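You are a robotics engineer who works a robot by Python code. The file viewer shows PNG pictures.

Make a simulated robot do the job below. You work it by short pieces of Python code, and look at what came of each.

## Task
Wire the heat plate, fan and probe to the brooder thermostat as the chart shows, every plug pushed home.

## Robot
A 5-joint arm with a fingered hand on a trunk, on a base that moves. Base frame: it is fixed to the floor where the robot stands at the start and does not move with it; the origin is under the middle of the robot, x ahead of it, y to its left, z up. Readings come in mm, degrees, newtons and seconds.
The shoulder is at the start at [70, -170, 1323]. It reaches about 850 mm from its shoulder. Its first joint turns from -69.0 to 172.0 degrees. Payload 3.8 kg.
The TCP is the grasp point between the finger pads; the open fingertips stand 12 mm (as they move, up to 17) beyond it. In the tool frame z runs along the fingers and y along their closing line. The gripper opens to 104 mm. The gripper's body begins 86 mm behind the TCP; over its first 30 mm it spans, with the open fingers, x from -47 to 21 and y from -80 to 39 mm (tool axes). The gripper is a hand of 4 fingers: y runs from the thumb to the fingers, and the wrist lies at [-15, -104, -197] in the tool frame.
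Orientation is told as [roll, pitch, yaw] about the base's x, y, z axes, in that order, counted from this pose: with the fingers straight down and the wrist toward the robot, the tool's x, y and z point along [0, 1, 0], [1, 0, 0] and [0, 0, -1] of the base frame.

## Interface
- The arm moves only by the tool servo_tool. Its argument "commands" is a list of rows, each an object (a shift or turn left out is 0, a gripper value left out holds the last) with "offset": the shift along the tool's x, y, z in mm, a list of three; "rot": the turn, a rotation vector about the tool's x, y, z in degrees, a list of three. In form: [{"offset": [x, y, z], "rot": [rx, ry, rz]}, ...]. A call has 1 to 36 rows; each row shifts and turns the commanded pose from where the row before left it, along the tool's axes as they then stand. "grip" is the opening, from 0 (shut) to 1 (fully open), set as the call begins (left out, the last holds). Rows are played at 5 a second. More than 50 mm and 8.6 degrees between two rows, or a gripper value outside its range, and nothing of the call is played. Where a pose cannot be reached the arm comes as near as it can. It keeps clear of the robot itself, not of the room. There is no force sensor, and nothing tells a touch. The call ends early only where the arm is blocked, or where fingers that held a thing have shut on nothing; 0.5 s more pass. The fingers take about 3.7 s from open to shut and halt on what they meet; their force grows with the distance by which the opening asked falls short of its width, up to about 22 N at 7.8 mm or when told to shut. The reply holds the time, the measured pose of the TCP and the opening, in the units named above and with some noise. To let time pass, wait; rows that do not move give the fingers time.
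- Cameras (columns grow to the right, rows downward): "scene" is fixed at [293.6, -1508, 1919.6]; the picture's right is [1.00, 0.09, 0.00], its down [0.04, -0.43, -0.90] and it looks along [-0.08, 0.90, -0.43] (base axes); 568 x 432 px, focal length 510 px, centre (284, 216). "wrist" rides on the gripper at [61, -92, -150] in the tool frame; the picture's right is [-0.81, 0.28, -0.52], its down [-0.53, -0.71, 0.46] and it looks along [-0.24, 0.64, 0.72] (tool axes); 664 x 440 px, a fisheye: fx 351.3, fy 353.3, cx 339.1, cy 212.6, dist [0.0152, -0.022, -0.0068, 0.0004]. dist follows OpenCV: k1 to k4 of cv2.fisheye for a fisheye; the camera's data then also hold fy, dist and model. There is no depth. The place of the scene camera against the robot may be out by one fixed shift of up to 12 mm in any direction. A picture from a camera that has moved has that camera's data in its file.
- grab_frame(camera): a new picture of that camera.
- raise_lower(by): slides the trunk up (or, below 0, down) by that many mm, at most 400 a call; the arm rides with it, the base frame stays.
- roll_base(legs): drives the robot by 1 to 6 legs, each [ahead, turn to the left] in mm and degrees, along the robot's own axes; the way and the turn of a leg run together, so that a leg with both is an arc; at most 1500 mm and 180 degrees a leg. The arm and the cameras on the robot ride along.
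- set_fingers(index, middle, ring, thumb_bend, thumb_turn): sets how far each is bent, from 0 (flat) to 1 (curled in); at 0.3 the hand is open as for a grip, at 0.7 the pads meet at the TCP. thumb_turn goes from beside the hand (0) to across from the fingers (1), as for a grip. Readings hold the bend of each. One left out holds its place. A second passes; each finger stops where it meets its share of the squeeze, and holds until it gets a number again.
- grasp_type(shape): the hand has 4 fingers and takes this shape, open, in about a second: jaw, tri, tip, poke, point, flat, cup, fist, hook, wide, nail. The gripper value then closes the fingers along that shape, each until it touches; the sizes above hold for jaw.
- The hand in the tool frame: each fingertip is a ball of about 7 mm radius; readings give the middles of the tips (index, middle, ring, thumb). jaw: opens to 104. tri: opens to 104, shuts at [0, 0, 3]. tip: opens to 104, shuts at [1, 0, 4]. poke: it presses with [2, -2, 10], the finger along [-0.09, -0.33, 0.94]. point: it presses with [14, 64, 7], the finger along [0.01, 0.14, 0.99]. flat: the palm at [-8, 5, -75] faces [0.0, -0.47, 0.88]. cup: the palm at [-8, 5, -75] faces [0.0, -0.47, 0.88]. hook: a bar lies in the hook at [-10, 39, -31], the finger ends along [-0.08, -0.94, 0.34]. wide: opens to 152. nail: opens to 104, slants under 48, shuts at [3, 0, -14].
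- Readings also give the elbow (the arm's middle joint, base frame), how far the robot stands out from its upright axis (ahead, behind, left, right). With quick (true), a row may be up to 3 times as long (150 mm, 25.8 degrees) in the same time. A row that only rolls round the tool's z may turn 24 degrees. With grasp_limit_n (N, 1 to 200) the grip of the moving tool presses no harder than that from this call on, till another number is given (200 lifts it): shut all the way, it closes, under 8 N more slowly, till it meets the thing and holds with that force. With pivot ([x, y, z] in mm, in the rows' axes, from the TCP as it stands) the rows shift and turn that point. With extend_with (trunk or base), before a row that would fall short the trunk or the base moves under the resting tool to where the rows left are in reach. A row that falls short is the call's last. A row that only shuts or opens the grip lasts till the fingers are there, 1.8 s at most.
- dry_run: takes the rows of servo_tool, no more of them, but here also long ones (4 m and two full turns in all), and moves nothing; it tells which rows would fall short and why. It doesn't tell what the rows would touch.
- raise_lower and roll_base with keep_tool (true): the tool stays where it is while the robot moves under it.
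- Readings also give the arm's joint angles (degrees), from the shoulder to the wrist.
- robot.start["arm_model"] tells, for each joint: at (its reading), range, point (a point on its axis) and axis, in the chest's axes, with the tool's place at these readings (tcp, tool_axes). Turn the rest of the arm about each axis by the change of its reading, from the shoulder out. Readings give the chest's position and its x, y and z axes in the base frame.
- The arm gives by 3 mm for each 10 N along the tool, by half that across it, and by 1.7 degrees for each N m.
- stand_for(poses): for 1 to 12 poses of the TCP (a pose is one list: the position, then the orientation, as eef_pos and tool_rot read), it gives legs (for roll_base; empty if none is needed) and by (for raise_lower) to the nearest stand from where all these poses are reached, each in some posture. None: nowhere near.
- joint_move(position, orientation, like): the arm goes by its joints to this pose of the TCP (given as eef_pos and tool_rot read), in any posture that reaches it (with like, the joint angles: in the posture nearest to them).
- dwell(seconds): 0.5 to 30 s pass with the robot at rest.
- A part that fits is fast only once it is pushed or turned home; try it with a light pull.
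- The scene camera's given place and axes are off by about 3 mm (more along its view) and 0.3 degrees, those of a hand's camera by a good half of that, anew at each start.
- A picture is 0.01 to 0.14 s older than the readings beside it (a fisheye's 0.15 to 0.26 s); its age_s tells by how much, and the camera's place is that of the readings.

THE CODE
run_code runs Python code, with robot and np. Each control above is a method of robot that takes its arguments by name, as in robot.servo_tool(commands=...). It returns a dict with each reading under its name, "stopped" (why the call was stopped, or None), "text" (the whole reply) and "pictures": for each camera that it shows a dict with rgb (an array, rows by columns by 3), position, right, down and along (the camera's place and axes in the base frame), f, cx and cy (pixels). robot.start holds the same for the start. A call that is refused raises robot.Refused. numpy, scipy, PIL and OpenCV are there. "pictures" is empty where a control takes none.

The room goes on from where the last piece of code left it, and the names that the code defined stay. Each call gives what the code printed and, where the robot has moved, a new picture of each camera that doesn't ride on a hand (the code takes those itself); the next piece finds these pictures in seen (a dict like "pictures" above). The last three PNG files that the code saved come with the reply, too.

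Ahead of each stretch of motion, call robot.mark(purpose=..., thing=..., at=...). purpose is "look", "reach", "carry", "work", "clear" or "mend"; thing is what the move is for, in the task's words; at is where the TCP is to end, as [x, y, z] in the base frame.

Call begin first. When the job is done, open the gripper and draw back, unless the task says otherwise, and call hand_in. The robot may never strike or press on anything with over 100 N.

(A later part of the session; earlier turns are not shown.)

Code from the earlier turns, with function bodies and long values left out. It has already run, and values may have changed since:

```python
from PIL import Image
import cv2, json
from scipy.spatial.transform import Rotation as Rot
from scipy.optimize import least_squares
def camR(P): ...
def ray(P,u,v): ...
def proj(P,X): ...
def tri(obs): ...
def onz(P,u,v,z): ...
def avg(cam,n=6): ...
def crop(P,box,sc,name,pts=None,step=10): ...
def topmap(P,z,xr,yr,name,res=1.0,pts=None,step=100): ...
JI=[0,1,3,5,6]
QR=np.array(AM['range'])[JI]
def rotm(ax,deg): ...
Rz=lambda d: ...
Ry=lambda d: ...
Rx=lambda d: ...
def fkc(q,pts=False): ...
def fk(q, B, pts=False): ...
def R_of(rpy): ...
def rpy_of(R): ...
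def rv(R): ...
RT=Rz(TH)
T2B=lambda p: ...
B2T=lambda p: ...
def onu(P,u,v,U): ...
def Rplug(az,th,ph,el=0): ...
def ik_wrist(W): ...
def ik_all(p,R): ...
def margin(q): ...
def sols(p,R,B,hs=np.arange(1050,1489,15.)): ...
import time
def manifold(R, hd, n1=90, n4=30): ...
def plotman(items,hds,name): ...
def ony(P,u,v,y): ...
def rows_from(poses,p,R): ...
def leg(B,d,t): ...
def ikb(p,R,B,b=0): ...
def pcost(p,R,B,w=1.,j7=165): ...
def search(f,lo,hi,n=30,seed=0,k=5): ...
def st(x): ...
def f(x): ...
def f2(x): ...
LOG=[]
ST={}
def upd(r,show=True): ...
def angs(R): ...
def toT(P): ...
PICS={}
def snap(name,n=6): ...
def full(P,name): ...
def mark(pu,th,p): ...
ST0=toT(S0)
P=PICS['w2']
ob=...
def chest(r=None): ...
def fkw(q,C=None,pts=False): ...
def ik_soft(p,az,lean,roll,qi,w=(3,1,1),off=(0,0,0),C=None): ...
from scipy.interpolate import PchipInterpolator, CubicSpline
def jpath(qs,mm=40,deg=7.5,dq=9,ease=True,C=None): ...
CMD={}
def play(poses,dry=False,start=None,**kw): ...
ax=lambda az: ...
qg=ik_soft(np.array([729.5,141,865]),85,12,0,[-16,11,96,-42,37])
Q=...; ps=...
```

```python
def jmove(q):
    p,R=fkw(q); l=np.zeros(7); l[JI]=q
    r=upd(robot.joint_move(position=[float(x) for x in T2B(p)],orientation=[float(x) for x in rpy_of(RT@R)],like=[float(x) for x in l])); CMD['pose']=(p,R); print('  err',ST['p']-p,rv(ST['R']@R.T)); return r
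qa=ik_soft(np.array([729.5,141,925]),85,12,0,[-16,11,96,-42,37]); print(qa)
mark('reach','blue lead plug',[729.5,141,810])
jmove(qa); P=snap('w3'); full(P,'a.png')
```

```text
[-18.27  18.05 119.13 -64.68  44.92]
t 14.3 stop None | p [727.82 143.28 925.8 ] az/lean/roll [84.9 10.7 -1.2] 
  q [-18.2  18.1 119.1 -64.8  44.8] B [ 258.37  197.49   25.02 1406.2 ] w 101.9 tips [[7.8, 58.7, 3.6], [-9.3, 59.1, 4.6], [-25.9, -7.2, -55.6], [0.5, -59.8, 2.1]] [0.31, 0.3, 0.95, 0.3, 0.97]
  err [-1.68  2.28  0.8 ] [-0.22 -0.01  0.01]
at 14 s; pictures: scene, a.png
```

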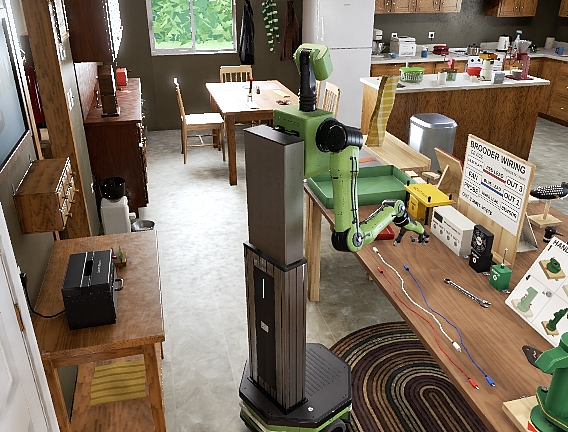

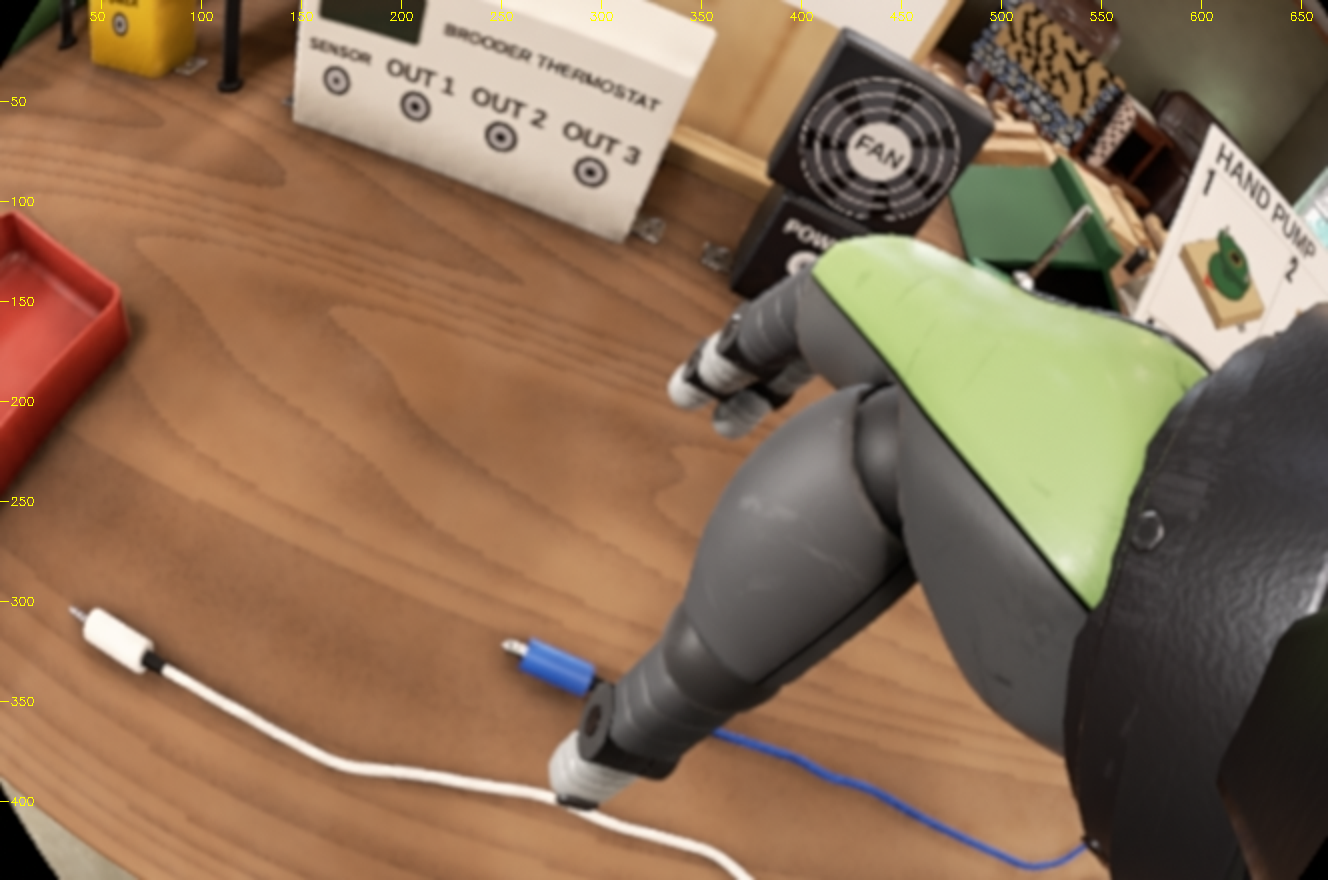

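```python
from scipy.ndimage import map_coordinates
from scipy.spatial import ConvexHull
def samp(img,uv): return map_coordinates(img,[uv[:,1],uv[:,0]],order=3,mode='nearest')
def onU(P,u,v,U):
    o,d=ray(P,u,v); return o+d*(U-o[0])/d[0]
def ringfit(P,X,rmin=0,rmax=12.5):
    g=P['rgb'].astype(float).mean(2); rr=np.arange(max(rmin,.5),rmax,.5); aa=np.linspace(0,2*np.pi,48,endpoint=False)
    Rr,Aa=np.meshgrid(rr,aa,indexing='ij'); D=np.c_[0*Rr.ravel(),(Rr*np.cos(Aa)).ravel(),(Rr*np.sin(Aa)).ravel()]
    def f(x):
        I=samp(g,proj(P,X+[0,*x]+D)).reshape(Rr.shape); return ((I-I.mean(1,keepdims=True))*np.sqrt(Rr)).ravel()
    r=least_squares(f,[0.,0.],diff_step=None,x_scale=1); return proj(P,X+[0,*r.x])
SO={}
def addsock(pic,d,U=1008):
    P=PICS[pic]
    for k,uv in d.items(): SO.setdefault(k,{})[pic]=ringfit(P,onU(P,*uv,U))
addsock('w2',{k:ob[k][1] for k in('sens','o1','o2','o3','hp','probe')})
addsock('w3',{'sens':(168.5,40),'o1':(207.5,52.5),'o2':(250,68),'o3':(295,86),'hp':(60,12)})
for k,d in SO.items():
    if len(d)>1: print(k,*tri([(PICS[n],*uv) for n,uv in d.items()]),d)
def score(P,col):
    I=P['rgb'].astype(float)
    return {'b':I[...,2]-I[...,0],'r':I[...,0]-1.45*I[...,1],'w':I[...,2]}[col]
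def circ(c,a,r,n=48):
    e1=np.cross(a,[0.01,0.02,1.]); e1/=np.linalg.norm(e1); e2=np.cross(a,e1); t=np.linspace(0,2*np.pi,n,endpoint=False)
    return c+r*(np.outer(np.cos(t),e1)+np.outer(np.sin(t),e2))
def adir(az,el=0): return np.array([np.cos(np.radians(az))*np.cos(np.radians(el)),np.sin(np.radians(az))*np.cos(np.radians(el)),np.sin(np.radians(el))])
def hull(P,c,a,L,r):
    uv=proj(P,np.r_[circ(c-a*L/2,a,r),circ(c+a*L/2,a,r)]); return uv[ConvexHull(uv).vertices]
def sd(H,pts):
    E=np.roll(H,-1,0)-H; N=np.c_[E[:,1],-E[:,0]]; N/=np.linalg.norm(N,axis=1)[:,None]
    return ((pts[:,None]-H[None])*N[None]).sum(2).max(1)
def edges(P,col,H,w=4,thr=8):
    S=score(P,col); Hc=np.r_[H,H[:1]]; s=np.r_[0,np.cumsum(np.linalg.norm(np.diff(Hc,axis=0),axis=1))]; t=np.arange(0,s[-1],1.)
    pt=np.c_[np.interp(t,s,Hc[:,0]),np.interp(t,s,Hc[:,1])]; T=np.roll(pt,-1,0)-np.roll(pt,1,0); N=np.c_[T[:,1],-T[:,0]]; N/=np.linalg.norm(N,axis=1)[:,None]
    ok=(np.roll(N,2,0)*np.roll(N,-2,0)).sum(1)>.8
    o=np.arange(-w,w+.01,.1); V=samp(S,(pt[:,None]+N[:,None]*o[None,:,None]).reshape(-1,2)).reshape(len(pt),-1); G=-np.gradient(V,o,axis=1); out=[]
    for i,g in enumerate(G):
        j=g.argmax()
        if ok[i] and g[j]>thr and 2<j<len(o)-3: ww=np.clip(g-.6*g[j],0,None); out.append(pt[i]+N[i]*(ww@o)/ww.sum())
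    return np.array(out)
def plugdraw(P,c,a,L,r,name,pts=None,half=55,sc=8,pin=(12,2.7),extra=None):
    m=proj(P,c).round().astype(int); x0,y0=m-half; crop(P,(x0,y0,x0+2*half,y0+2*half),sc,name); im=np.array(Image.open(name)).copy(); f=lambda uv:((uv-[x0,y0]+.5)*sc).round().astype(np.int32)
    for uv in (hull(P,c,a,L,r),proj(P,circ(c+a*L/2,a,r)),hull(P,c+a*(L+pin[0])/2,a,*pin)): cv2.polylines(im,[f(uv)],True,(0,255,0),1)
    for uv in (extra or []): cv2.polylines(im,[f(uv)],True,(0,255,255),1)
    if pts is not None:
        for p in f(pts): cv2.circle(im,tuple(int(x) for x in p),1,(255,255,0),-1)
    Image.fromarray(im).save(name); return im
def plugfit(Ps,col,x,free,it=4,w0=5):
    x=np.array(x,float)  # cu,cv,cz,az,el,L,r
    for k in range(it):
        E=[edges(P,col,hull(P,x[:3],adir(*x[3:5]),x[5],x[6]),w=w0 if k<2 else 2.5) for P in Ps]
        def f(y):
            z=x.copy(); z[free]+=y; return np.concatenate([sd(hull(P,z[:3],adir(*z[3:5]),z[5],z[6]),e) for P,e in zip(Ps,E)])
        r=least_squares(f,np.zeros(len(free)),loss='cauchy',f_scale=1.5 if k==0 else .3); x[free]+=r.x
    return x,E,np.median(np.abs(r.fun))
ims=[]
for col,x0 in (('b',[729.8,144.8,803,85,0,29,7]),('w',[666,314,803,90,0,29,7])):
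    Ps=[PICS['w2'],PICS['w3']]; x,E,e=plugfit(Ps,col,x0,[0,1,2,3,5,6],it=6); print(col,x,e)
    ims.append(np.hstack([plugdraw(P,x[:3],adir(*x[3:5]),x[5],x[6],'t.png',ee,half=35) for P,ee in zip(Ps,E)]))
Image.fromarray(np.vstack(ims)).save('a.png'); import os; os.remove('t.png')
crop(PICS['w3'],(150,20,320,105),7,'b.png')
```

```text
sens [993.62 399.21 849.71] [0.5, 0.5] {'w2': array([247.97, 122.22]), 'w3': array([167.84,  39.91])}
o1 [993.21 339.83 850.43] [0.7, 0.7] {'w2': array([269.93, 150.78]), 'w3': array([207.16,  52.82])}
o2 [993.88 280.87 850.46] [1.0, 1.0] {'w2': array([293.69, 181.1 ]), 'w3': array([249.94,  68.17])}
o3 [994.37 221.91 850.45] [1.1, 1.1] {'w2': array([318.42, 212.69]), 'w3': array([294.81,  85.73])}
hp [993.47 618.56 847.87] [0.4, 0.4] {'w2': array([182.93,  37.32]), 'w3': array([59.49, 11.78])}
b [727.77 149.53 817.32  85.42   0.    26.97   6.79] 0.1037462552585523
w [663.23 309.56 826.99  89.79   0.    22.12   6.78] 0.11341433160149439
at 14 s; pictures: a.png, b.png
```

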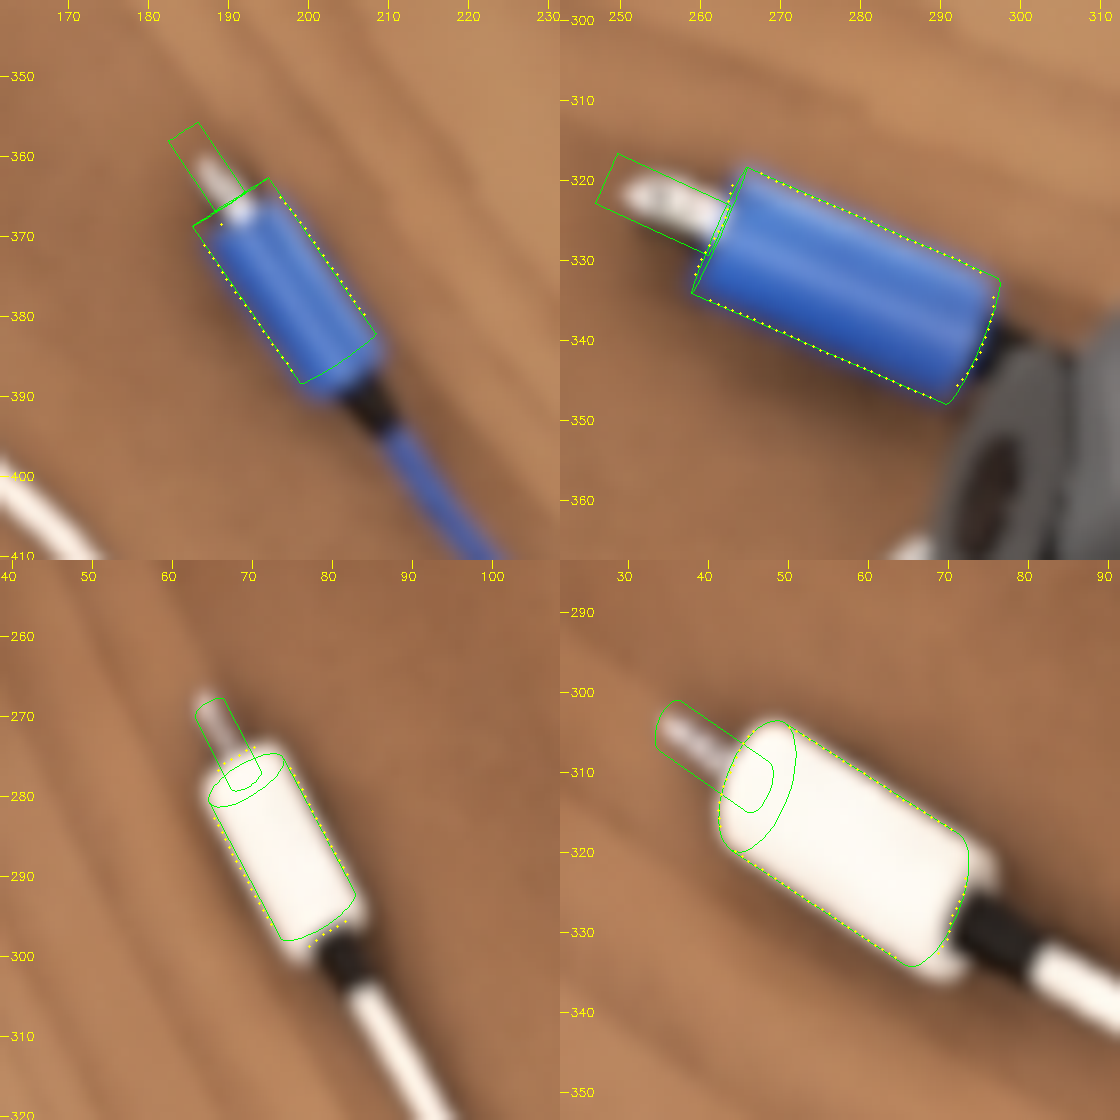

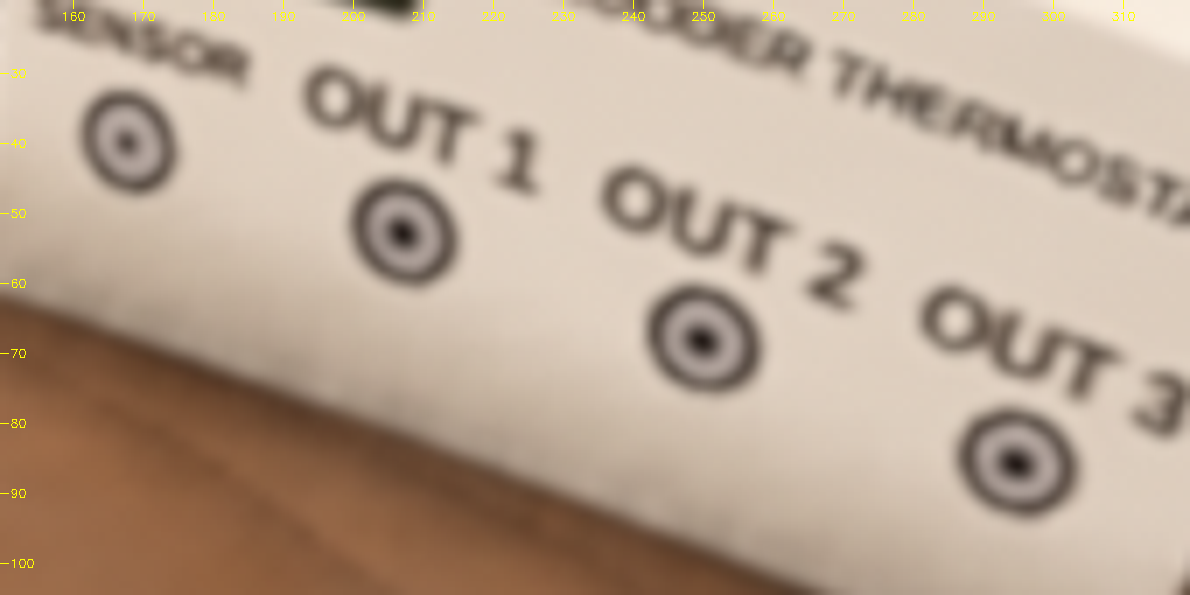

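```python
d3={'sens':(168.5,40),'o1':(207.5,52.5),'o2':(250,68),'o3':(295,86),'hp':(60,12)}
P=snap('w3b'); addsock('w3b',d3)
upd(robot.dwell(seconds=0.5)); P=snap('w3c'); addsock('w3c',d3)
for n in ('w3','w3b','w3c'):
    P=PICS[n]; print(n,P['position'],P['along']*100,P['age_s'],SO['o1'][n],SO['o3'][n])
for n in PICS:
    P=PICS[n]; s=P['st']; print(n,s['R'].T@(P['position']-s['p']),rv(s['R'].T@camR(P)))
```

```text
t 14.8 stop None | p [727.69 143.22 925.9 ] az/lean/roll [84.9 10.7 -1.2] 
  q [-18.2  18.1 119.1 -64.8  44.8] B [ 258.24  197.43   25.02 1406.2 ] w 101.9 tips [[7.8, 58.7, 3.6], [-9.3, 59.1, 4.6], [-25.9, -7.2, -55.6], [0.5, -59.8, 2.1]] [0.31, 0.3, 0.95, 0.3, 0.97]
w3 [ 636.78  183.72 1080.7 ] [ 64.83 -16.29 -74.38] 0.251 [207.16  52.82] [294.81  85.73]
w3b [ 636.78  183.72 1080.7 ] [ 64.83 -16.29 -74.38] 0.251 [207.16  52.82] [294.81  85.73]
w3c [ 636.56  183.69 1080.8 ] [ 64.83 -16.28 -74.37] 0.229 [206.11  53.35] [294.15  86.36]
w0 [  61.4  -93.1 -149.4] [-33.34  48.26 142.59]
w1 [  61.9   -92.76 -148.84] [-33.37  48.4  142.45]
w2 [  60.55  -91.09 -149.24] [-33.31  48.26 142.43]
w3 [  60.74  -91.01 -148.14] [-33.36  48.23 142.48]
w3b [  60.74  -91.01 -148.14] [-33.36  48.23 142.48]
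w3c [  60.77  -91.1  -148.14] [-33.35  48.25 142.5 ]
at 15 s; pictures: scene
```

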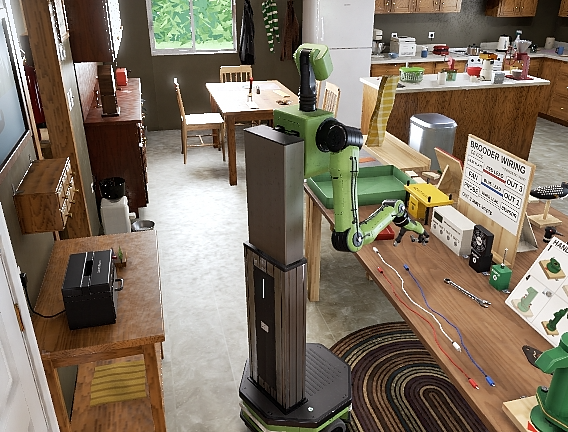

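```python
def line(p0,R0,p1,R1,n,hold=0):
    w=rv(R0.T@R1); s=np.linspace(0,1,n+1)[1:]
    if n>3: s=.5*s+.5*(.5-.5*np.cos(np.pi*s))
    return [(p0+(p1-p0)*t,R0@Rot.from_rotvec(w*t,degrees=True).as_matrix()) for t in s]+[(p1,R1)]*hold
def jline(q1,n,hold=0):
    s=np.linspace(0,1,n+1)[1:]; s=.5*s+.5*(.5-.5*np.cos(np.pi*s)); ps=[fkw(ST['q']+(q1-ST['q'])*t) for t in s]; return ps+[ps[-1]]*hold
for z in (803,810): print(plugfit([PICS['w3c']],'b',[731,147,z,85,0,28,7],[0,1,3,5,6])[0])
qa=ik_soft(np.array([731,143,860]),85.3,12,0,ST['q'])
play(jline(qa,14,2),grip=0.26)
P=snap('w4'); full(P,'a.png'); crop(P,(230,220,370,350),8,'b.png')
```

```text
[730.3  147.52 803.    85.26   0.    28.49   7.15]
[727.94 148.43 810.    85.26   0.    27.78   6.97]
t 18.7 stop None | p [733.74 142.04 859.1 ] az/lean/roll [85.2 12.1 -0.4] 
  q [-17.5  15.5 105.5 -51.6  43.3] B [ 258.18  197.56   25.02 1406.2 ] w 26.5 tips [[9.4, 19.8, 3.6], [-9.7, 20.9, 4.2], [-25.9, -7.2, -55.6], [-0.5, -22.4, 2.9]] [0.59, 0.6, 0.95, 0.6, 1.0]
  err [ 2.74 -0.96 -0.9 ] [ 0.16 -0.33 -0.09]
at 19 s; pictures: scene, a.png, b.png
```

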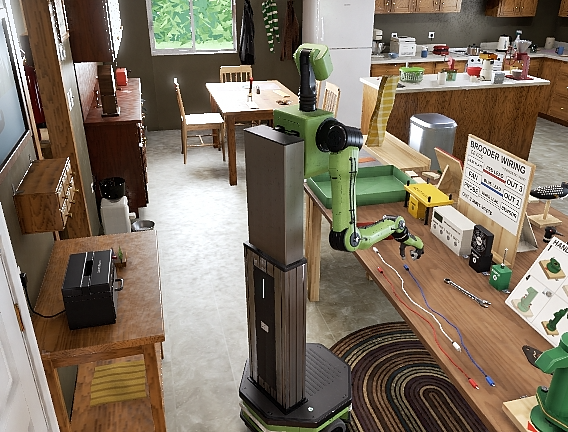

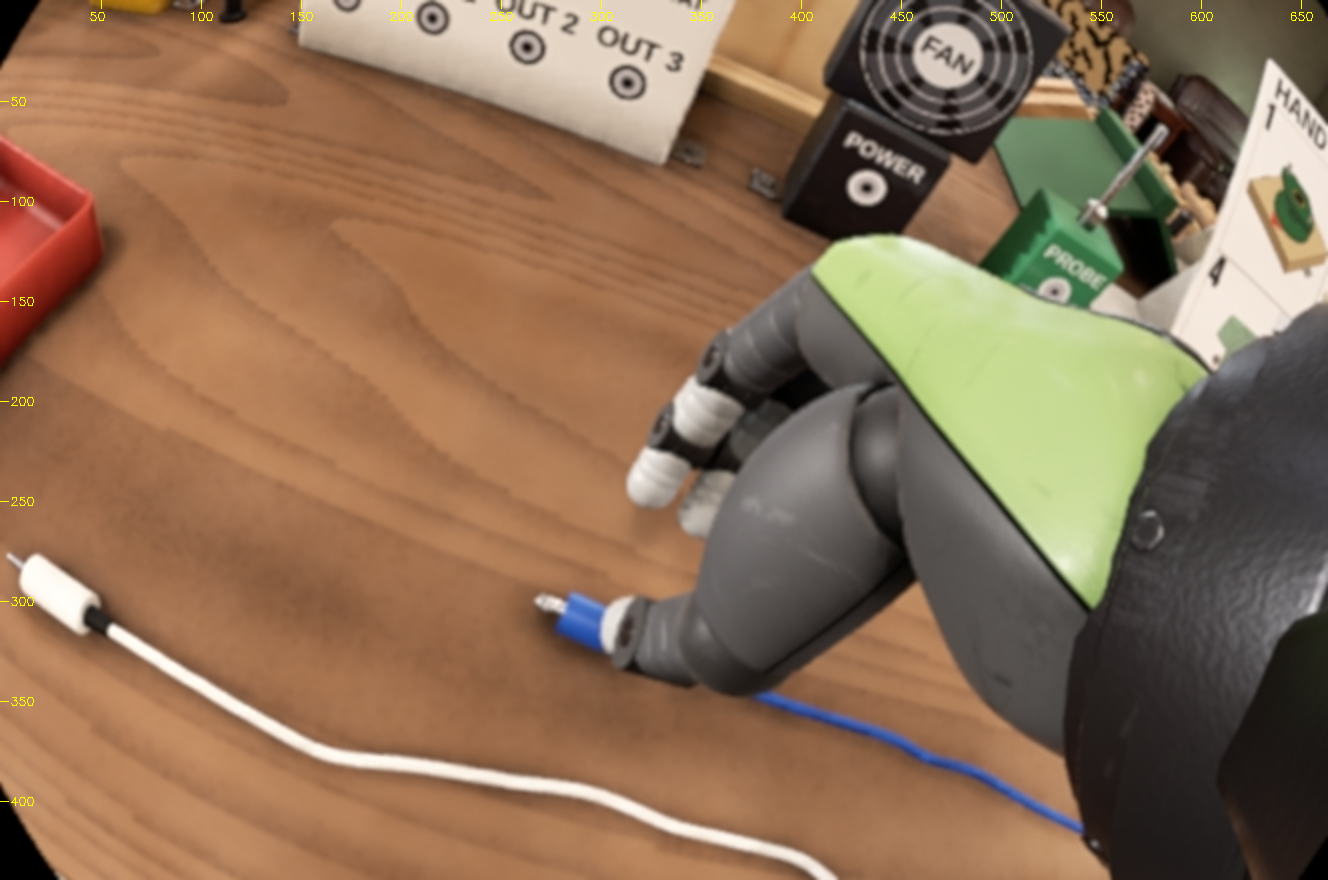

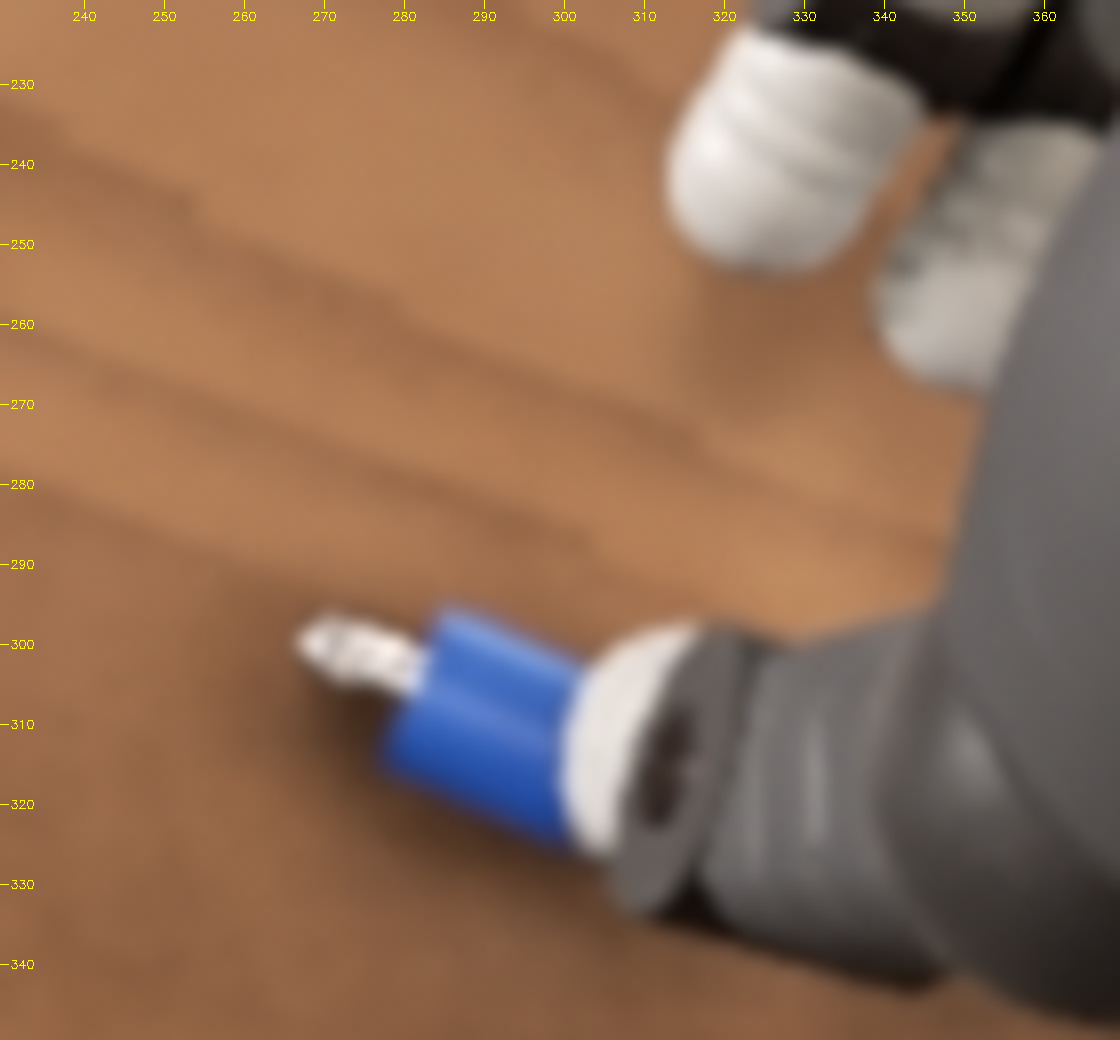

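```python
addsock('w4',{'o1':(216.5,9),'o2':(263.5,23),'o3':(314,41),'fan':(433,94)})
for k,d in SO.items():
    if 'w4' in d and 'w3c' in d: print(k,*tri([(PICS[n],*d[n]) for n in ('w3c','w4')]))
for n in ('w3c','w4'):
    P=PICS[n]; s=P['st']; print(n,s['R'].T@(P['position']-s['p']),rv(s['R'].T@camR(P)))
# table height by wood-grain match
from scipy.ndimage import gaussian_filter
def rect(P,z,ur,vr,res=1.):
    U,V=np.meshgrid(np.arange(*ur,res),np.arange(*vr,res),indexing='ij'); a=samp(P['rgb'].astype(float).mean(2),proj(P,np.c_[U.ravel(),V.ravel(),np.full(U.size,z)])).reshape(U.shape); return gaussian_filter(a,1)-gaussian_filter(a,5)
def zmatch(Pa,Pb,ur,vr,zs=np.arange(785,815,.5)):
    c=[np.corrcoef(rect(Pa,z,ur,vr).ravel(),rect(Pb,z,ur,vr).ravel())[0,1] for z in zs]; return zs[int(np.argmax(c))],round(max(c),2)
for ur,vr in (((760,860),(170,270)),((760,860),(270,370)),((860,980),(190,290)),((860,980),(290,420))): print(ur,vr,zmatch(PICS['w3c'],PICS['w4'],ur,vr))
for z in (798,802,806,810):
    print(z,plugfit([PICS['w3c']],'b',[731-(z-802)*.34,147,z,85,0,28,7],[0,1,3,5,6])[0],plugfit([PICS['w4']],'b',[731-(z-802)*.4,147,z,85,0,28,7],[0,1,3,6])[0])
    print('  ',plugfit([PICS['w3c']],'w',[666,320,z,90,0,28,7],[0,1,3,5,6])[0],plugfit([PICS['w4']],'w',[666,320,z,90,0,28,7],[0,1,3,5,6])[0])
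P=PICS['w4']; crop(P,(250,210,370,340),8,'b.png',pts=proj(P,ST['p']+ST['tips']@ST['R'].T))
P=PICS['w3c']; s=P['st']; crop(P,(240,170,400,410),5,'a.png',pts=proj(P,s['p']+s['tips']@s['R'].T))
```

```text
o1 [990.3 339.1 851.6] [1.4, 1.4]
o2 [989.64 280.13 852.3 ] [1.4, 1.4]
o3 [987.73 221.46 853.8 ] [1.3, 1.3]
w3c [  60.77  -91.1  -148.14] [-33.35  48.25 142.5 ]
w4 [  61.36  -93.03 -150.02] [-33.52  48.42 142.49]
(760, 860) (170, 270) (np.float64(814.5), np.float64(0.82))
(760, 860) (270, 370) (np.float64(814.5), np.float64(0.72))
(860, 980) (190, 290) (np.float64(812.0), np.float64(0.91))
(860, 980) (290, 420) (np.float64(811.0), np.float64(0.86))
798 [731.99 146.87 798.    85.26   0.    29.01   7.27] [734.18 145.05 798.    83.32   0.    28.     7.45]
   [663.5  324.42 798.    90.02   0.    24.64   7.57] [664.88 322.47 798.    89.81   0.    28.98   7.59]
802 [730.64 147.39 802.    85.26   0.    28.6    7.17] [732.45 145.4  802.    83.03   0.    28.     7.32]
   [663.12 322.42 802.    90.02   0.    24.32   7.46] [664.47 319.87 802.    89.81   0.    28.4    7.45]
806 [729.29 147.91 806.    85.26   0.    28.19   7.07] [730.75 145.76 806.    83.13   0.    28.     7.18]
   [662.74 320.43 806.    90.02   0.    23.97   7.35] [664.11 320.11 806.    89.85   0.    22.17   7.32]
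810 [727.94 148.43 810.    85.26   0.    27.78   6.97] [729.05 146.12 810.    83.16   0.    28.     7.05]
   [662.36 318.44 810.    90.02   0.    23.62   7.25] [663.69 317.44 810.    89.85   0.    21.75   7.18]
at 19 s; pictures: b.png, a.png
```

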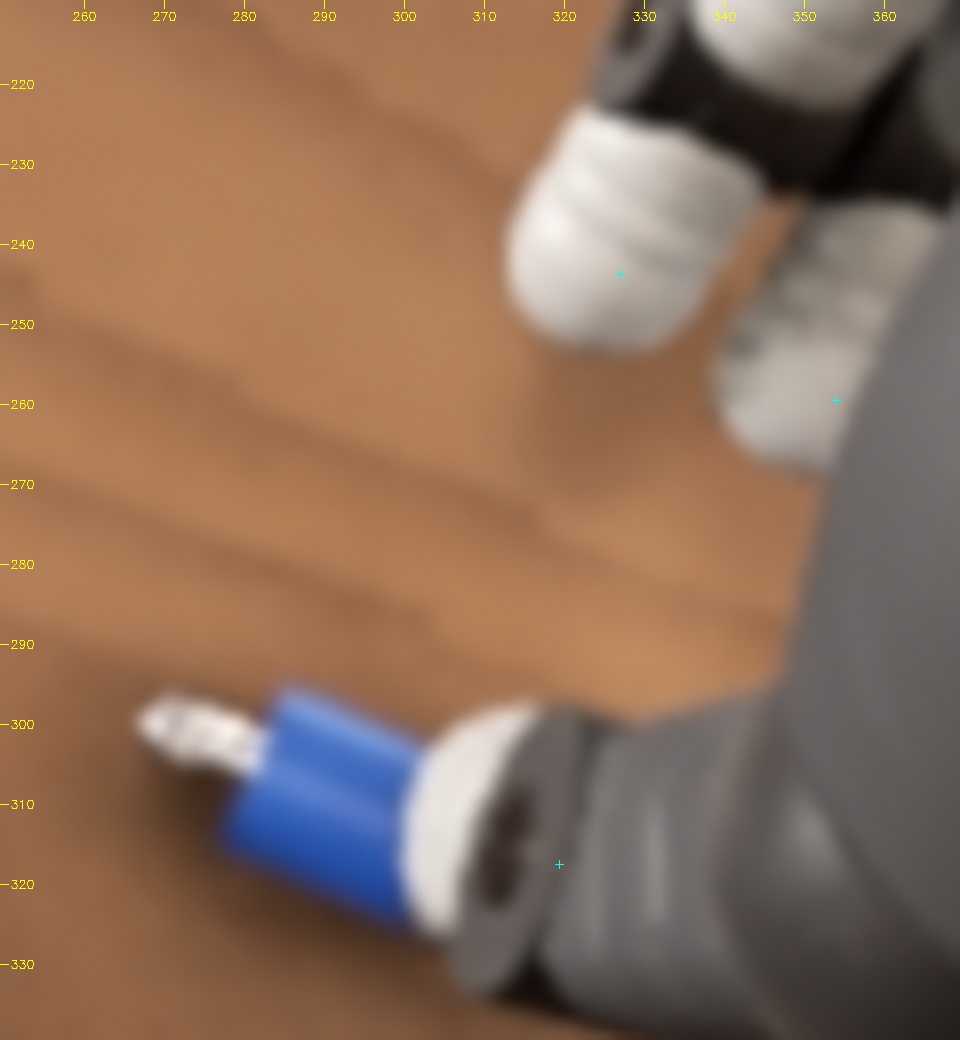

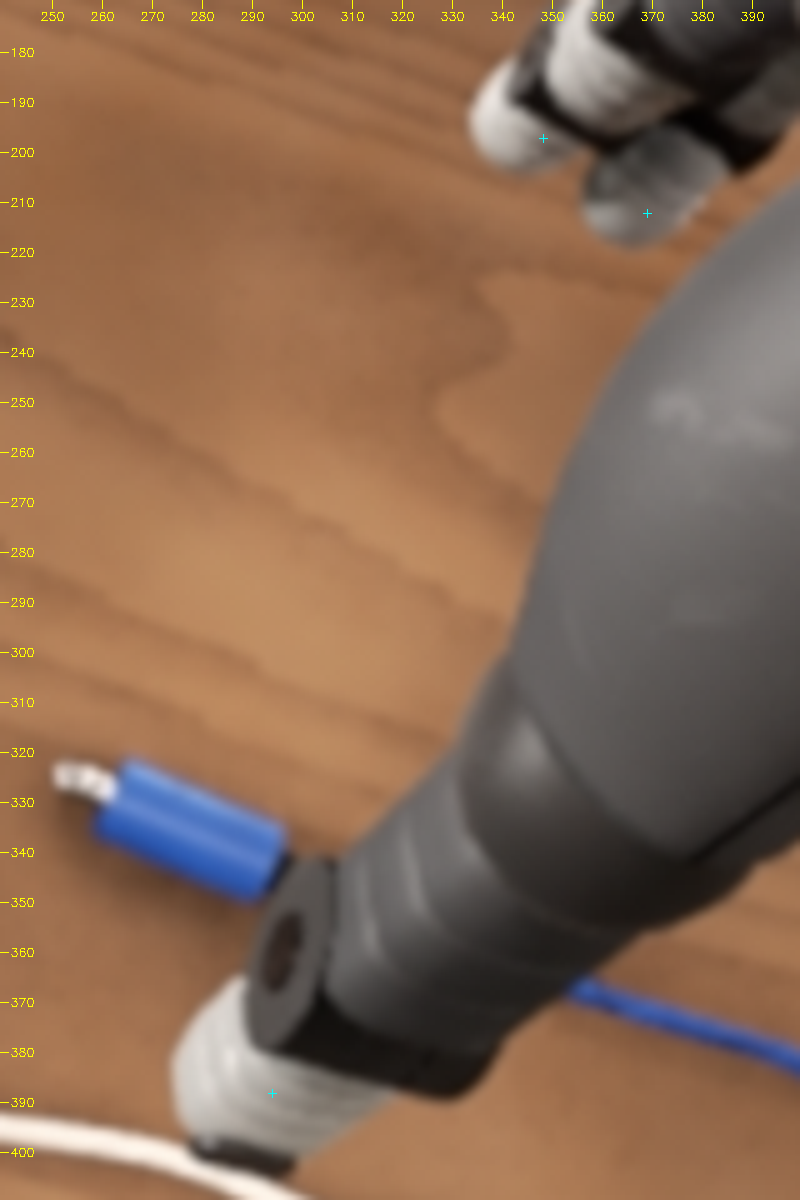

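```python
names=['w0','w1','w2','w3c','w4']
MT=np.mean([PICS[n]['st']['R'].T@(PICS[n]['position']-PICS[n]['st']['p']) for n in names],0); MR=Rot.from_matrix([PICS[n]['st']['R'].T@camR(PICS[n]) for n in names]).mean().as_matrix(); print(MT)
def withpose(P,c,R):
    Q=dict(P); Q['position']=c; Q['right'],Q['down'],Q['along']=R.T; return Q
def src(P,kind):
    if kind=='cam': return P
    s=P['st']; p,R=(s['p'],s['R']) if kind=='tcp' else fkw(s['q'],chest(s['r']))
    return withpose(P,p+R@MT,R@MR)
for n in names:
    P=PICS[n]; a,b=src(P,'tcp'),src(P,'fk'); print(n,'tcp-cam',a['position']-P['position'],rv(camR(a)@camR(P).T),'fk-cam',b['position']-P['position'],rv(camR(b)@camR(P).T))
for kind in ('cam','tcp','fk'):
    print(kind)
    for pr in (('w3c','w4'),('w2','w4'),('w2','w3c')):
        print('  ',pr,[tri([(src(PICS[n],kind),*SO[k][n]) for n in pr]) for k in ('o1','o3')],zmatch(src(PICS[pr[0]],kind),src(PICS[pr[1]],kind),(800,960),(200,380),np.arange(795,830,1.)))
for n,k in (('w0','a.png'),('w4','b.png')): topmap(PICS[n],810,(550,850),(-200,250),k,.5,step=50)
```

```text
[  61.2   -92.22 -149.13]
w0 tcp-cam [ 0.76 -0.48 -0.27] [-0.06 -0.04  0.06] fk-cam [ 0.61 -0.72 -0.18] [-0.05 -0.03  0.06]
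w1 tcp-cam [ 0.28 -0.84  0.29] [ 0.01  0.06 -0.03] fk-cam [ 0.45 -0.7   0.6 ] [-0.03 -0.01 -0.07]
w2 tcp-cam [-1.29  0.11 -0.11] [ 0.02 -0.05 -0.09] fk-cam [-0.66 -1.07  0.16] [ 0.04 -0.01  0.01]
w3c tcp-cam [-1.11  0.34  1.03] [-0.01 -0.05 -0.02] fk-cam [ 0.55 -1.65  0.01] [-0.02 -0.05  0.01]
w4 tcp-cam [ 0.82 -0.04 -0.91] [0.06 0.08 0.09] fk-cam [-0.18 -0.85 -0.81] [-0.   -0.    0.09]
cam
   ('w3c', 'w4') [(array([990.3, 339.1, 851.6]), [1.4, 1.4]), (array([987.73, 221.46, 853.8 ]), [1.3, 1.3])] (np.float64(812.0), np.float64(0.86))
   ('w2', 'w4') [(array([993.35, 339.05, 850.52]), [0.1, 0.1]), (array([993.9 , 220.79, 851.03]), [0.1, 0.1])] (np.float64(806.0), np.float64(0.98))
   ('w2', 'w3c') [(array([994.87, 341.28, 848.31]), [1.3, 1.3]), (array([996.52, 222.4 , 847.93]), [1.3, 1.3])] (np.float64(802.0), np.float64(0.89))
tcp
   ('w3c', 'w4') [(array([1001.45,  344.66,  845.18]), [1.3, 1.3]), (array([998.81, 223.19, 847.42]), [1.1, 1.1])] (np.float64(806.0), np.float64(0.84))
   ('w2', 'w4') [(array([993.89, 339.63, 849.22]), [0.1, 0.1]), (array([994.19, 221.08, 849.8 ]), [0.4, 0.4])] (np.float64(806.0), np.float64(0.96))
   ('w2', 'w3c') [(array([991.88, 340.22, 851.09]), [1.5, 1.5]), (array([993.28, 222.08, 850.82]), [1.6, 1.6])] (np.float64(805.0), np.float64(0.87))
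fk
   ('w3c', 'w4') [(array([997.16, 341.14, 847.55]), [0.5, 0.5]), (array([996.56, 221.48, 848.77]), [0.5, 0.5])] (np.float64(803.0), np.float64(0.96))
   ('w2', 'w4') [(array([994.22, 339.2 , 849.11]), [0.1, 0.1]), (array([994.62, 220.43, 849.77]), [0.3, 0.3])] (np.float64(805.0), np.float64(0.97))
   ('w2', 'w3c') [(array([993.41, 339.39, 849.88]), [0.6, 0.6]), (array([994.28, 220.93, 850.16]), [0.8, 0.8])] (np.float64(805.0), np.float64(0.96))
at 19 s; pictures: a.png, b.png
```

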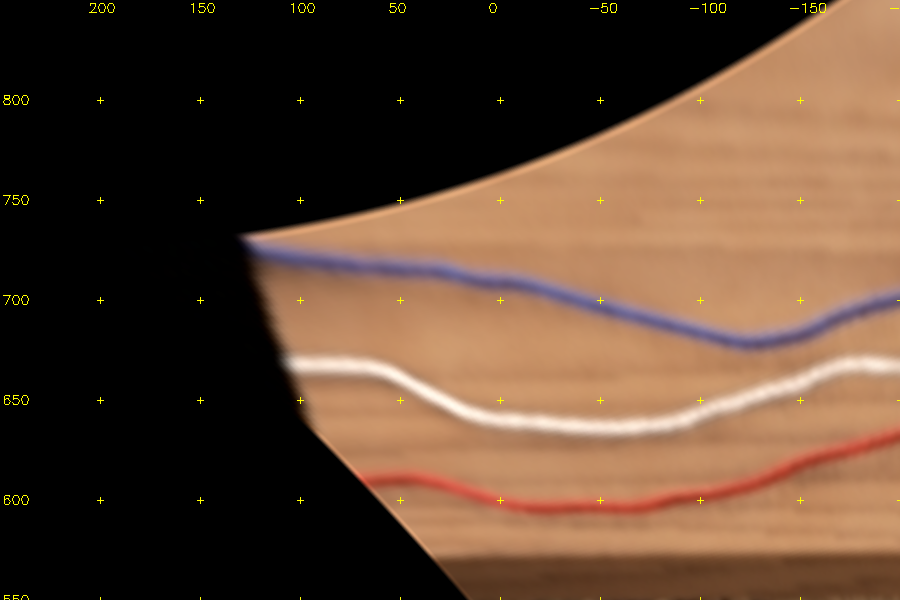

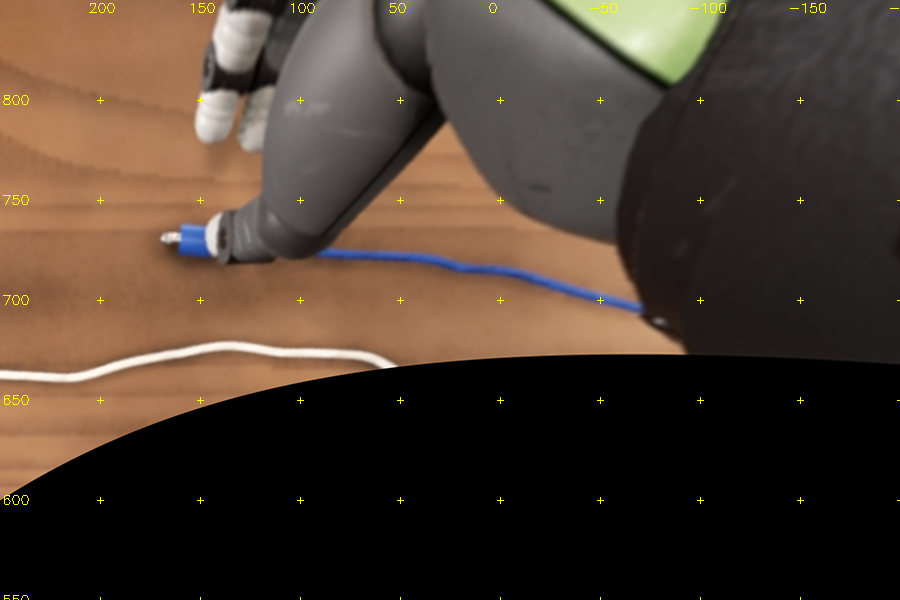

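```python
from scipy.ndimage import binary_erosion, minimum_filter
from scipy.sparse import lil_matrix
HM=np.ones((440,664),np.uint8)
cv2.fillPoly(HM,[np.array([(664,140),(610,155),(590,160),(520,138),(460,108),(405,112),(345,150),(300,220),(240,240),(240,290),(285,320),(262,380),(270,412),(345,402),(400,350),(445,310),(475,360),(520,385),(535,440),(664,440)])],0)
yy,xx=np.mgrid[:440,:664]; HM[(np.hypot(xx-339,yy-212.6)>365)|(xx<3)|(yy<3)|(xx>660)|(yy>436)]=0
MAP=dict(zt=805.,uf=994.,k=0.,mt=MT.copy(),mr=np.zeros(3)); POSE={}; SX={}
FACES=[(190,432,808,922),(45,104,808,880),(-92,-42,808,872),(580,655,808,880)]
def meas(P):
    s=P['st']; a=fkw(s['q'],chest(s['r'])); Rc=camR(P)@MR.T
    R=Rot.from_matrix([s['R'],a[1],Rc]).mean().as_matrix(); p=(s['p']+1.3*a[0]+P['position']-Rc@MT)/3.3; return p,R
def mountR(): return MR@Rot.from_rotvec(MAP['mr'],degrees=True).as_matrix()
def V(n): return withpose(PICS[n],*POSE[n])
def tool_of(n):
    c,Rc=POSE[n]; R=Rc@mountR().T; return c-R@MAP['mt'],R
GR={'T':(np.arange(585,985,1.),np.arange(-480,800,1.),40,1.),'F':(np.arange(-100,668,.75),np.arange(806,926,.75),32,.75)}
def ppts(pl,A,B,M=None):
    M=M or MAP
    return np.c_[A,B,np.full(len(A),M['zt'])] if pl=='T' else np.c_[M['uf']+M['k']*(A-300)/1000,A,B]
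def rectI(n,pl):
    P=V(n); a,b,cs,res=GR[pl]; A,B=np.meshgrid(a,b,indexing='ij'); X=ppts(pl,A.ravel(),B.ravel()); uv=proj(P,X).astype(np.float32)
    d=X-P['position']; dist=np.linalg.norm(d,axis=1); front=(d@P['along']/dist>.45)&((-d[:,2] if pl=='T' else d[:,0])/dist>(.3 if pl=='T' else .16))
    mx,my=uv[:,0].reshape(A.shape),uv[:,1].reshape(A.shape); I=P['rgb'].astype(np.float32); m=HM.copy()
    if 'mask' in P: m=m&P['mask']
    if pl=='T':
        h=cv2.cvtColor(P['rgb'],cv2.COLOR_RGB2HSV); m=m&cv2.erode(((h[...,0]>=7)&(h[...,0]<=17)&(h[...,1]>85)&(h[...,2]>70)).astype(np.uint8),np.ones((13,13),np.uint8))
    ok=(cv2.remap(m,mx,my,cv2.INTER_NEAREST)>0)&front.reshape(A.shape)
    if pl=='F':
        f=np.zeros_like(ok)
        for v0,v1,z0,z1 in FACES: f|=(A>v0)&(A<v1)&(B>z0)&(B<z1)
        ok&=f
    g=cv2.remap(I.mean(2),mx,my,cv2.INTER_CUBIC); w=ok.astype(np.float32); G=lambda x,s:cv2.GaussianBlur(x,(0,0),s)
    s1=1.2 if pl=='T' else 2.
    bp=G(g*w,s1)/(G(w,s1)+1e-6)-G(g*w,5)/(G(w,5)+1e-6); ok=cv2.erode(ok.astype(np.uint8),np.ones((7,7),np.uint8))>0
    ga,gb=np.gradient(bp,res); return bp,ga,gb,ok
def matches(na,nb,pl,RI):
    a,b,cs,res=GR[pl]; A,Aa,Ab,oa=RI[na,pl]; B,Ba,Bb,ob_=RI[nb,pl]; w=(oa&ob_).astype(np.float32)
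    if w.sum()<cs*cs: return []
    S=lambda x:(x*w).reshape(len(a)//cs,cs,len(b)//cs,cs).sum((1,3)); N=S(1); out=[]
    for i,j in zip(*np.nonzero(N>.45*cs*cs)):
        sl=np.s_[i*cs:(i+1)*cs,j*cs:(j+1)*cs]; m=w[sl]>0; x,y=A[sl][m],B[sl][m]; sx,sy=x.std(),y.std()
        if min(sx,sy)<(.35 if pl=='T' else 3): continue
        J=np.c_[Aa[sl][m]/sx+Ba[sl][m]/sy,Ab[sl][m]/sx+Bb[sl][m]/sy]/2; e=(y-y.mean())/sy-(x-x.mean())/sx; H=J.T@J; d=np.linalg.solve(H,J.T@e); s2=np.mean((e-J@d)**2)
        if s2>.35: continue
        C=np.linalg.inv(H)*(s2+.02)*60+np.eye(2)*.12**2; c=np.array([a[sl[0]]@m.sum(1),b[sl[1]]@m.sum(0)])/m.sum()
        Xa=ppts(pl,*(c+d/2)[:,None])[0]; Xb=ppts(pl,*(c-d/2)[:,None])[0]
        out.append((na,nb,pl,POSE[na][1].T@(Xa-POSE[na][0]),POSE[nb][1].T@(Xb-POSE[nb][0]),np.linalg.cholesky(np.linalg.inv(C)).T))
    return out
SIG={'w2':2.}; MC={}
def addview(n):
    p,R=meas(PICS[n]); POSE[n]=(p+R@MAP['mt'],R@mountR())
def BA(new=None,it=3,show=True):
    ns=list(POSE); ix={n:i for i,n in enumerate(ns)}; ME=[meas(PICS[n]) for n in ns]; sk=list(SO); new=new or ns
    Mp=np.array([m[0] for m in ME]); MRs=np.array([m[1] for m in ME]); sg=np.array([SIG.get(n,1.) for n in ns])[:,None]
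    so=[(ki,ix[n],camR(PICS[n]).T@ray(PICS[n],*uv)[1]) for ki,k in enumerate(sk) for n,uv in SO[k].items() if n in ix]
    sK,sN,sD=[np.array(x) for x in zip(*so)]
    for k in sk:
        if k not in SX: n=[n for n in SO[k] if n in ix][0]; SX[k]=onU(V(n),*SO[k][n],MAP['uf'])
    for _ in range(it):
        RI={(n,pl):rectI(n,pl) for n in ns for pl in 'TF'}
        for i,a in enumerate(ns):
            for b in ns[i+1:]:
                if a in new or b in new: MC[a,b]=matches(a,b,'T',RI)+matches(a,b,'F',RI)
        M=[m for (a,b),l in MC.items() if a in ix and b in ix for m in l]
        ia=np.array([ix[m[0]] for m in M]); ib=np.array([ix[m[1]] for m in M]); isT=np.array([m[2]=='T' for m in M]); da,db,W=[np.array([m[k] for m in M]) for k in (3,4,5)]
        W=W/np.sqrt(max(1,len(ns)/5))
        C0=np.array([POSE[n][0] for n in ns]); R0=np.array([POSE[n][1] for n in ns]); nv=6*len(ns)
        def un(x):
            y=x[:nv].reshape(-1,6); return C0+y[:,:3],Rot.from_rotvec(y[:,3:]*.2,degrees=True).as_matrix()@R0,x[nv:nv+9],x[nv+9:].reshape(-1,3)
        def f(x):
            C,R,g,S=un(x); nrm=np.where(isT[:,None],[0,0,1.],[1,-g[2]/1000,0]); off=np.where(isT,g[0],g[1]-.3*g[2])
            def bp(i,d):
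                d=np.einsum('nij,nj->ni',R[i],d); X=C[i]+d*((off-(C[i]*nrm).sum(1))/(d*nrm).sum(1))[:,None]; return np.where(isT[:,None],X[:,:2],X[:,1:])
            r1=np.einsum('nij,nj->ni',W,bp(ia,da)-bp(ib,db)); r1=r1/(1+(r1**2).sum(1,keepdims=True)/4)**.25
            d=np.einsum('nji,nj->ni',R[sN],S[sK]-C[sN]); r2=(d/np.linalg.norm(d,axis=1)[:,None]-sD)*352/.25
            r3=(C-Mp-MRs@g[3:6])/.6/sg; r4=Rot.from_matrix(R@np.transpose(MRs@MR@Rot.from_rotvec(g[6:9],degrees=True).as_matrix(),(0,2,1))).as_rotvec(degrees=True)/.05/sg
            return np.r_[r1.ravel(),r2.ravel(),np.c_[r3,r4].ravel(),(g[3:6]-MT)/1.5,g[6:9]/.2,(S[:,0]-g[1]-g[2]*(S[:,1]-300)/1000)/1.5]
        x=np.r_[np.zeros(nv),MAP['zt'],MAP['uf'],MAP['k'],MAP['mt'],MAP['mr'],np.ravel([SX[k] for k in sk])]
        for _2 in range(3):
            r0=f(x); J=np.array([(f(x+1e-3*e)-r0)/1e-3 for e in np.eye(len(x))]).T; H=J.T@J; x=x-np.linalg.solve(H,J.T@r0)*(.7 if _2==0 else 1)
        C,R,g,S=un(x); MAP.update(zt=g[0],uf=g[1],k=g[2],mt=g[3:6],mr=g[6:9])
        for n in ns: POSE[n]=(C[ix[n]],R[ix[n]])
        for k,s in zip(sk,S): SX[k]=s
    r0=f(x); sdv=np.sqrt(np.diag(np.linalg.inv(H)))
    if show:
        print('matches',len(M),'rms %.2f'%r0[:2*len(M)].std(),'sock rms %.2f'%r0[2*len(M):2*len(M)+3*len(so)].std(),'map',g,'sd',sdv[nv:nv+9]); print({k:s.round(1).tolist() for k,s in SX.items()})
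        for n in new: p,R=tool_of(n); print(' ',n,'tool',p,angs(R),'vs readings',p-ME[ix[n]][0],rv(R@ME[ix[n]][1].T),'nT/nF',int((((ia==ix[n])|(ib==ix[n]))&isT).sum()),int((((ia==ix[n])|(ib==ix[n]))&~isT).sum()))
for n in ('w0','w2','w3c','w4'): addview(n)
t=time.time(); BA(it=5); print(time.time()-t)
for n in ('w2','w3c','w4'): print(n,plugfit([V(n)],'b',[728,147,MAP['zt']+7,85,0,28,7],[0,1,3,6]+([5] if n!='w4' else []))[0])
```

```text
matches 242 rms 0.43 sock rms 0.15 map [ 802.69  998.29   -6.03   60.87  -90.46 -150.18   -0.22   -0.21    0.06] sd [1.8  1.96 2.51 1.29 1.3  1.46 0.08 0.08 0.07]
{'sens': [997.3, 401.3, 847.2], 'o1': [997.4, 341.4, 847.4], 'o2': [998.2, 281.8, 847.2], 'o3': [998.5, 222.0, 847.3], 'hp': [995.4, 620.7, 847.2], 'probe': [1000.5, -61.7, 847.3], 'fan': [999.6, 77.6, 847.2]}
  w0 tool [ 324.12 -378.87 1002.87] [70.58  0.03  0.02] vs readings [0.07 0.12 0.11] [ 0.01 -0.01  0.  ] nT/nF 1 0
  w2 tool [ 771.43  160.61 1088.29] [114.98  -0.15   0.05] vs readings [0.81 1.4  1.  ] [-0.11 -0.14  0.02] nT/nF 129 33
  w3c tool [729.27 141.28 924.99] [84.91 10.7  -1.19] vs readings [ 0.63 -1.08 -0.17] [ 0.   -0.01 -0.01] nT/nF 136 38
  w4 tool [732.46 142.32 859.43] [85.18 12.1  -0.41] vs readings [-0.78  0.73 -0.1 ] [0.04 0.05 0.  ] nT/nF 128 19
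2.3580217361450195
w2 [729.33 146.48 809.69  85.28   0.    28.3    7.09]
w3c [729.35 146.68 809.69  85.19   0.    27.9    6.99]
w4 [729.07 146.59 809.69  83.06   0.    28.     7.04]
at 19 s; pictures: none, as the robot has not moved
```

```python
for lean in (12,18,24,28):
    for z in (835,813):
        q=ik_soft(np.array([729,141,z]),85.2,lean,0,ST['q']); print(lean,z,q,angs(fkw(q)[1]))
for lean in (15,20,25):
    for roll in (-10,0,10,20): print(lean,roll,'cam rel tcp',Rplug(0,lean,roll)@MT)
```

```text
12 835 [-17.14  14.37 100.64 -47.57  42.59] [85.23 12.28  0.28]
12 813 [-16.18  13.5   95.47 -43.39  41.96] [85.26 12.58  0.56]
18 835 [-19.06  14.97 100.04 -41.08  45.03] [84.9  15.57 -2.59]
18 813 [-17.92  13.99  94.79 -37.06  44.19] [84.93 15.74 -2.3 ]
24 835 [-20.8   15.58  98.87 -33.96  47.55] [84.52 19.19 -5.47]
24 813 [-19.44  14.45  93.55 -30.2   46.44] [84.54 19.17 -5.15]
28 835 [-21.79  15.95  97.75 -28.97  49.2 ] [84.24 21.74 -7.35]
28 813 [-20.29  14.73  92.4  -25.44  47.91] [84.24 21.56 -7.02]
15 -10 cam rel tcp [ 20.51 118.58 141.44]
15 0 cam rel tcp [ 20.51  92.22 159.89]
15 10 cam rel tcp [ 20.51  63.05 173.47]
15 20 cam rel tcp [ 20.51  31.97 181.78]
20 -10 cam rel tcp [  6.5  118.79 142.6 ]
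20 0 cam rel tcp [  6.5   92.22 161.06]
20 10 cam rel tcp [  6.5   62.85 174.63]
20 20 cam rel tcp [  6.5   31.57 182.89]
25 -10 cam rel tcp [ -7.56 118.78 142.56]
25 0 cam rel tcp [ -7.56  92.22 161.02]
25 10 cam rel tcp [ -7.56  62.86 174.59]
25 20 cam rel tcp [ -7.56  31.58 182.85]
at 19 s; pictures: none, as the robot has not moved
```

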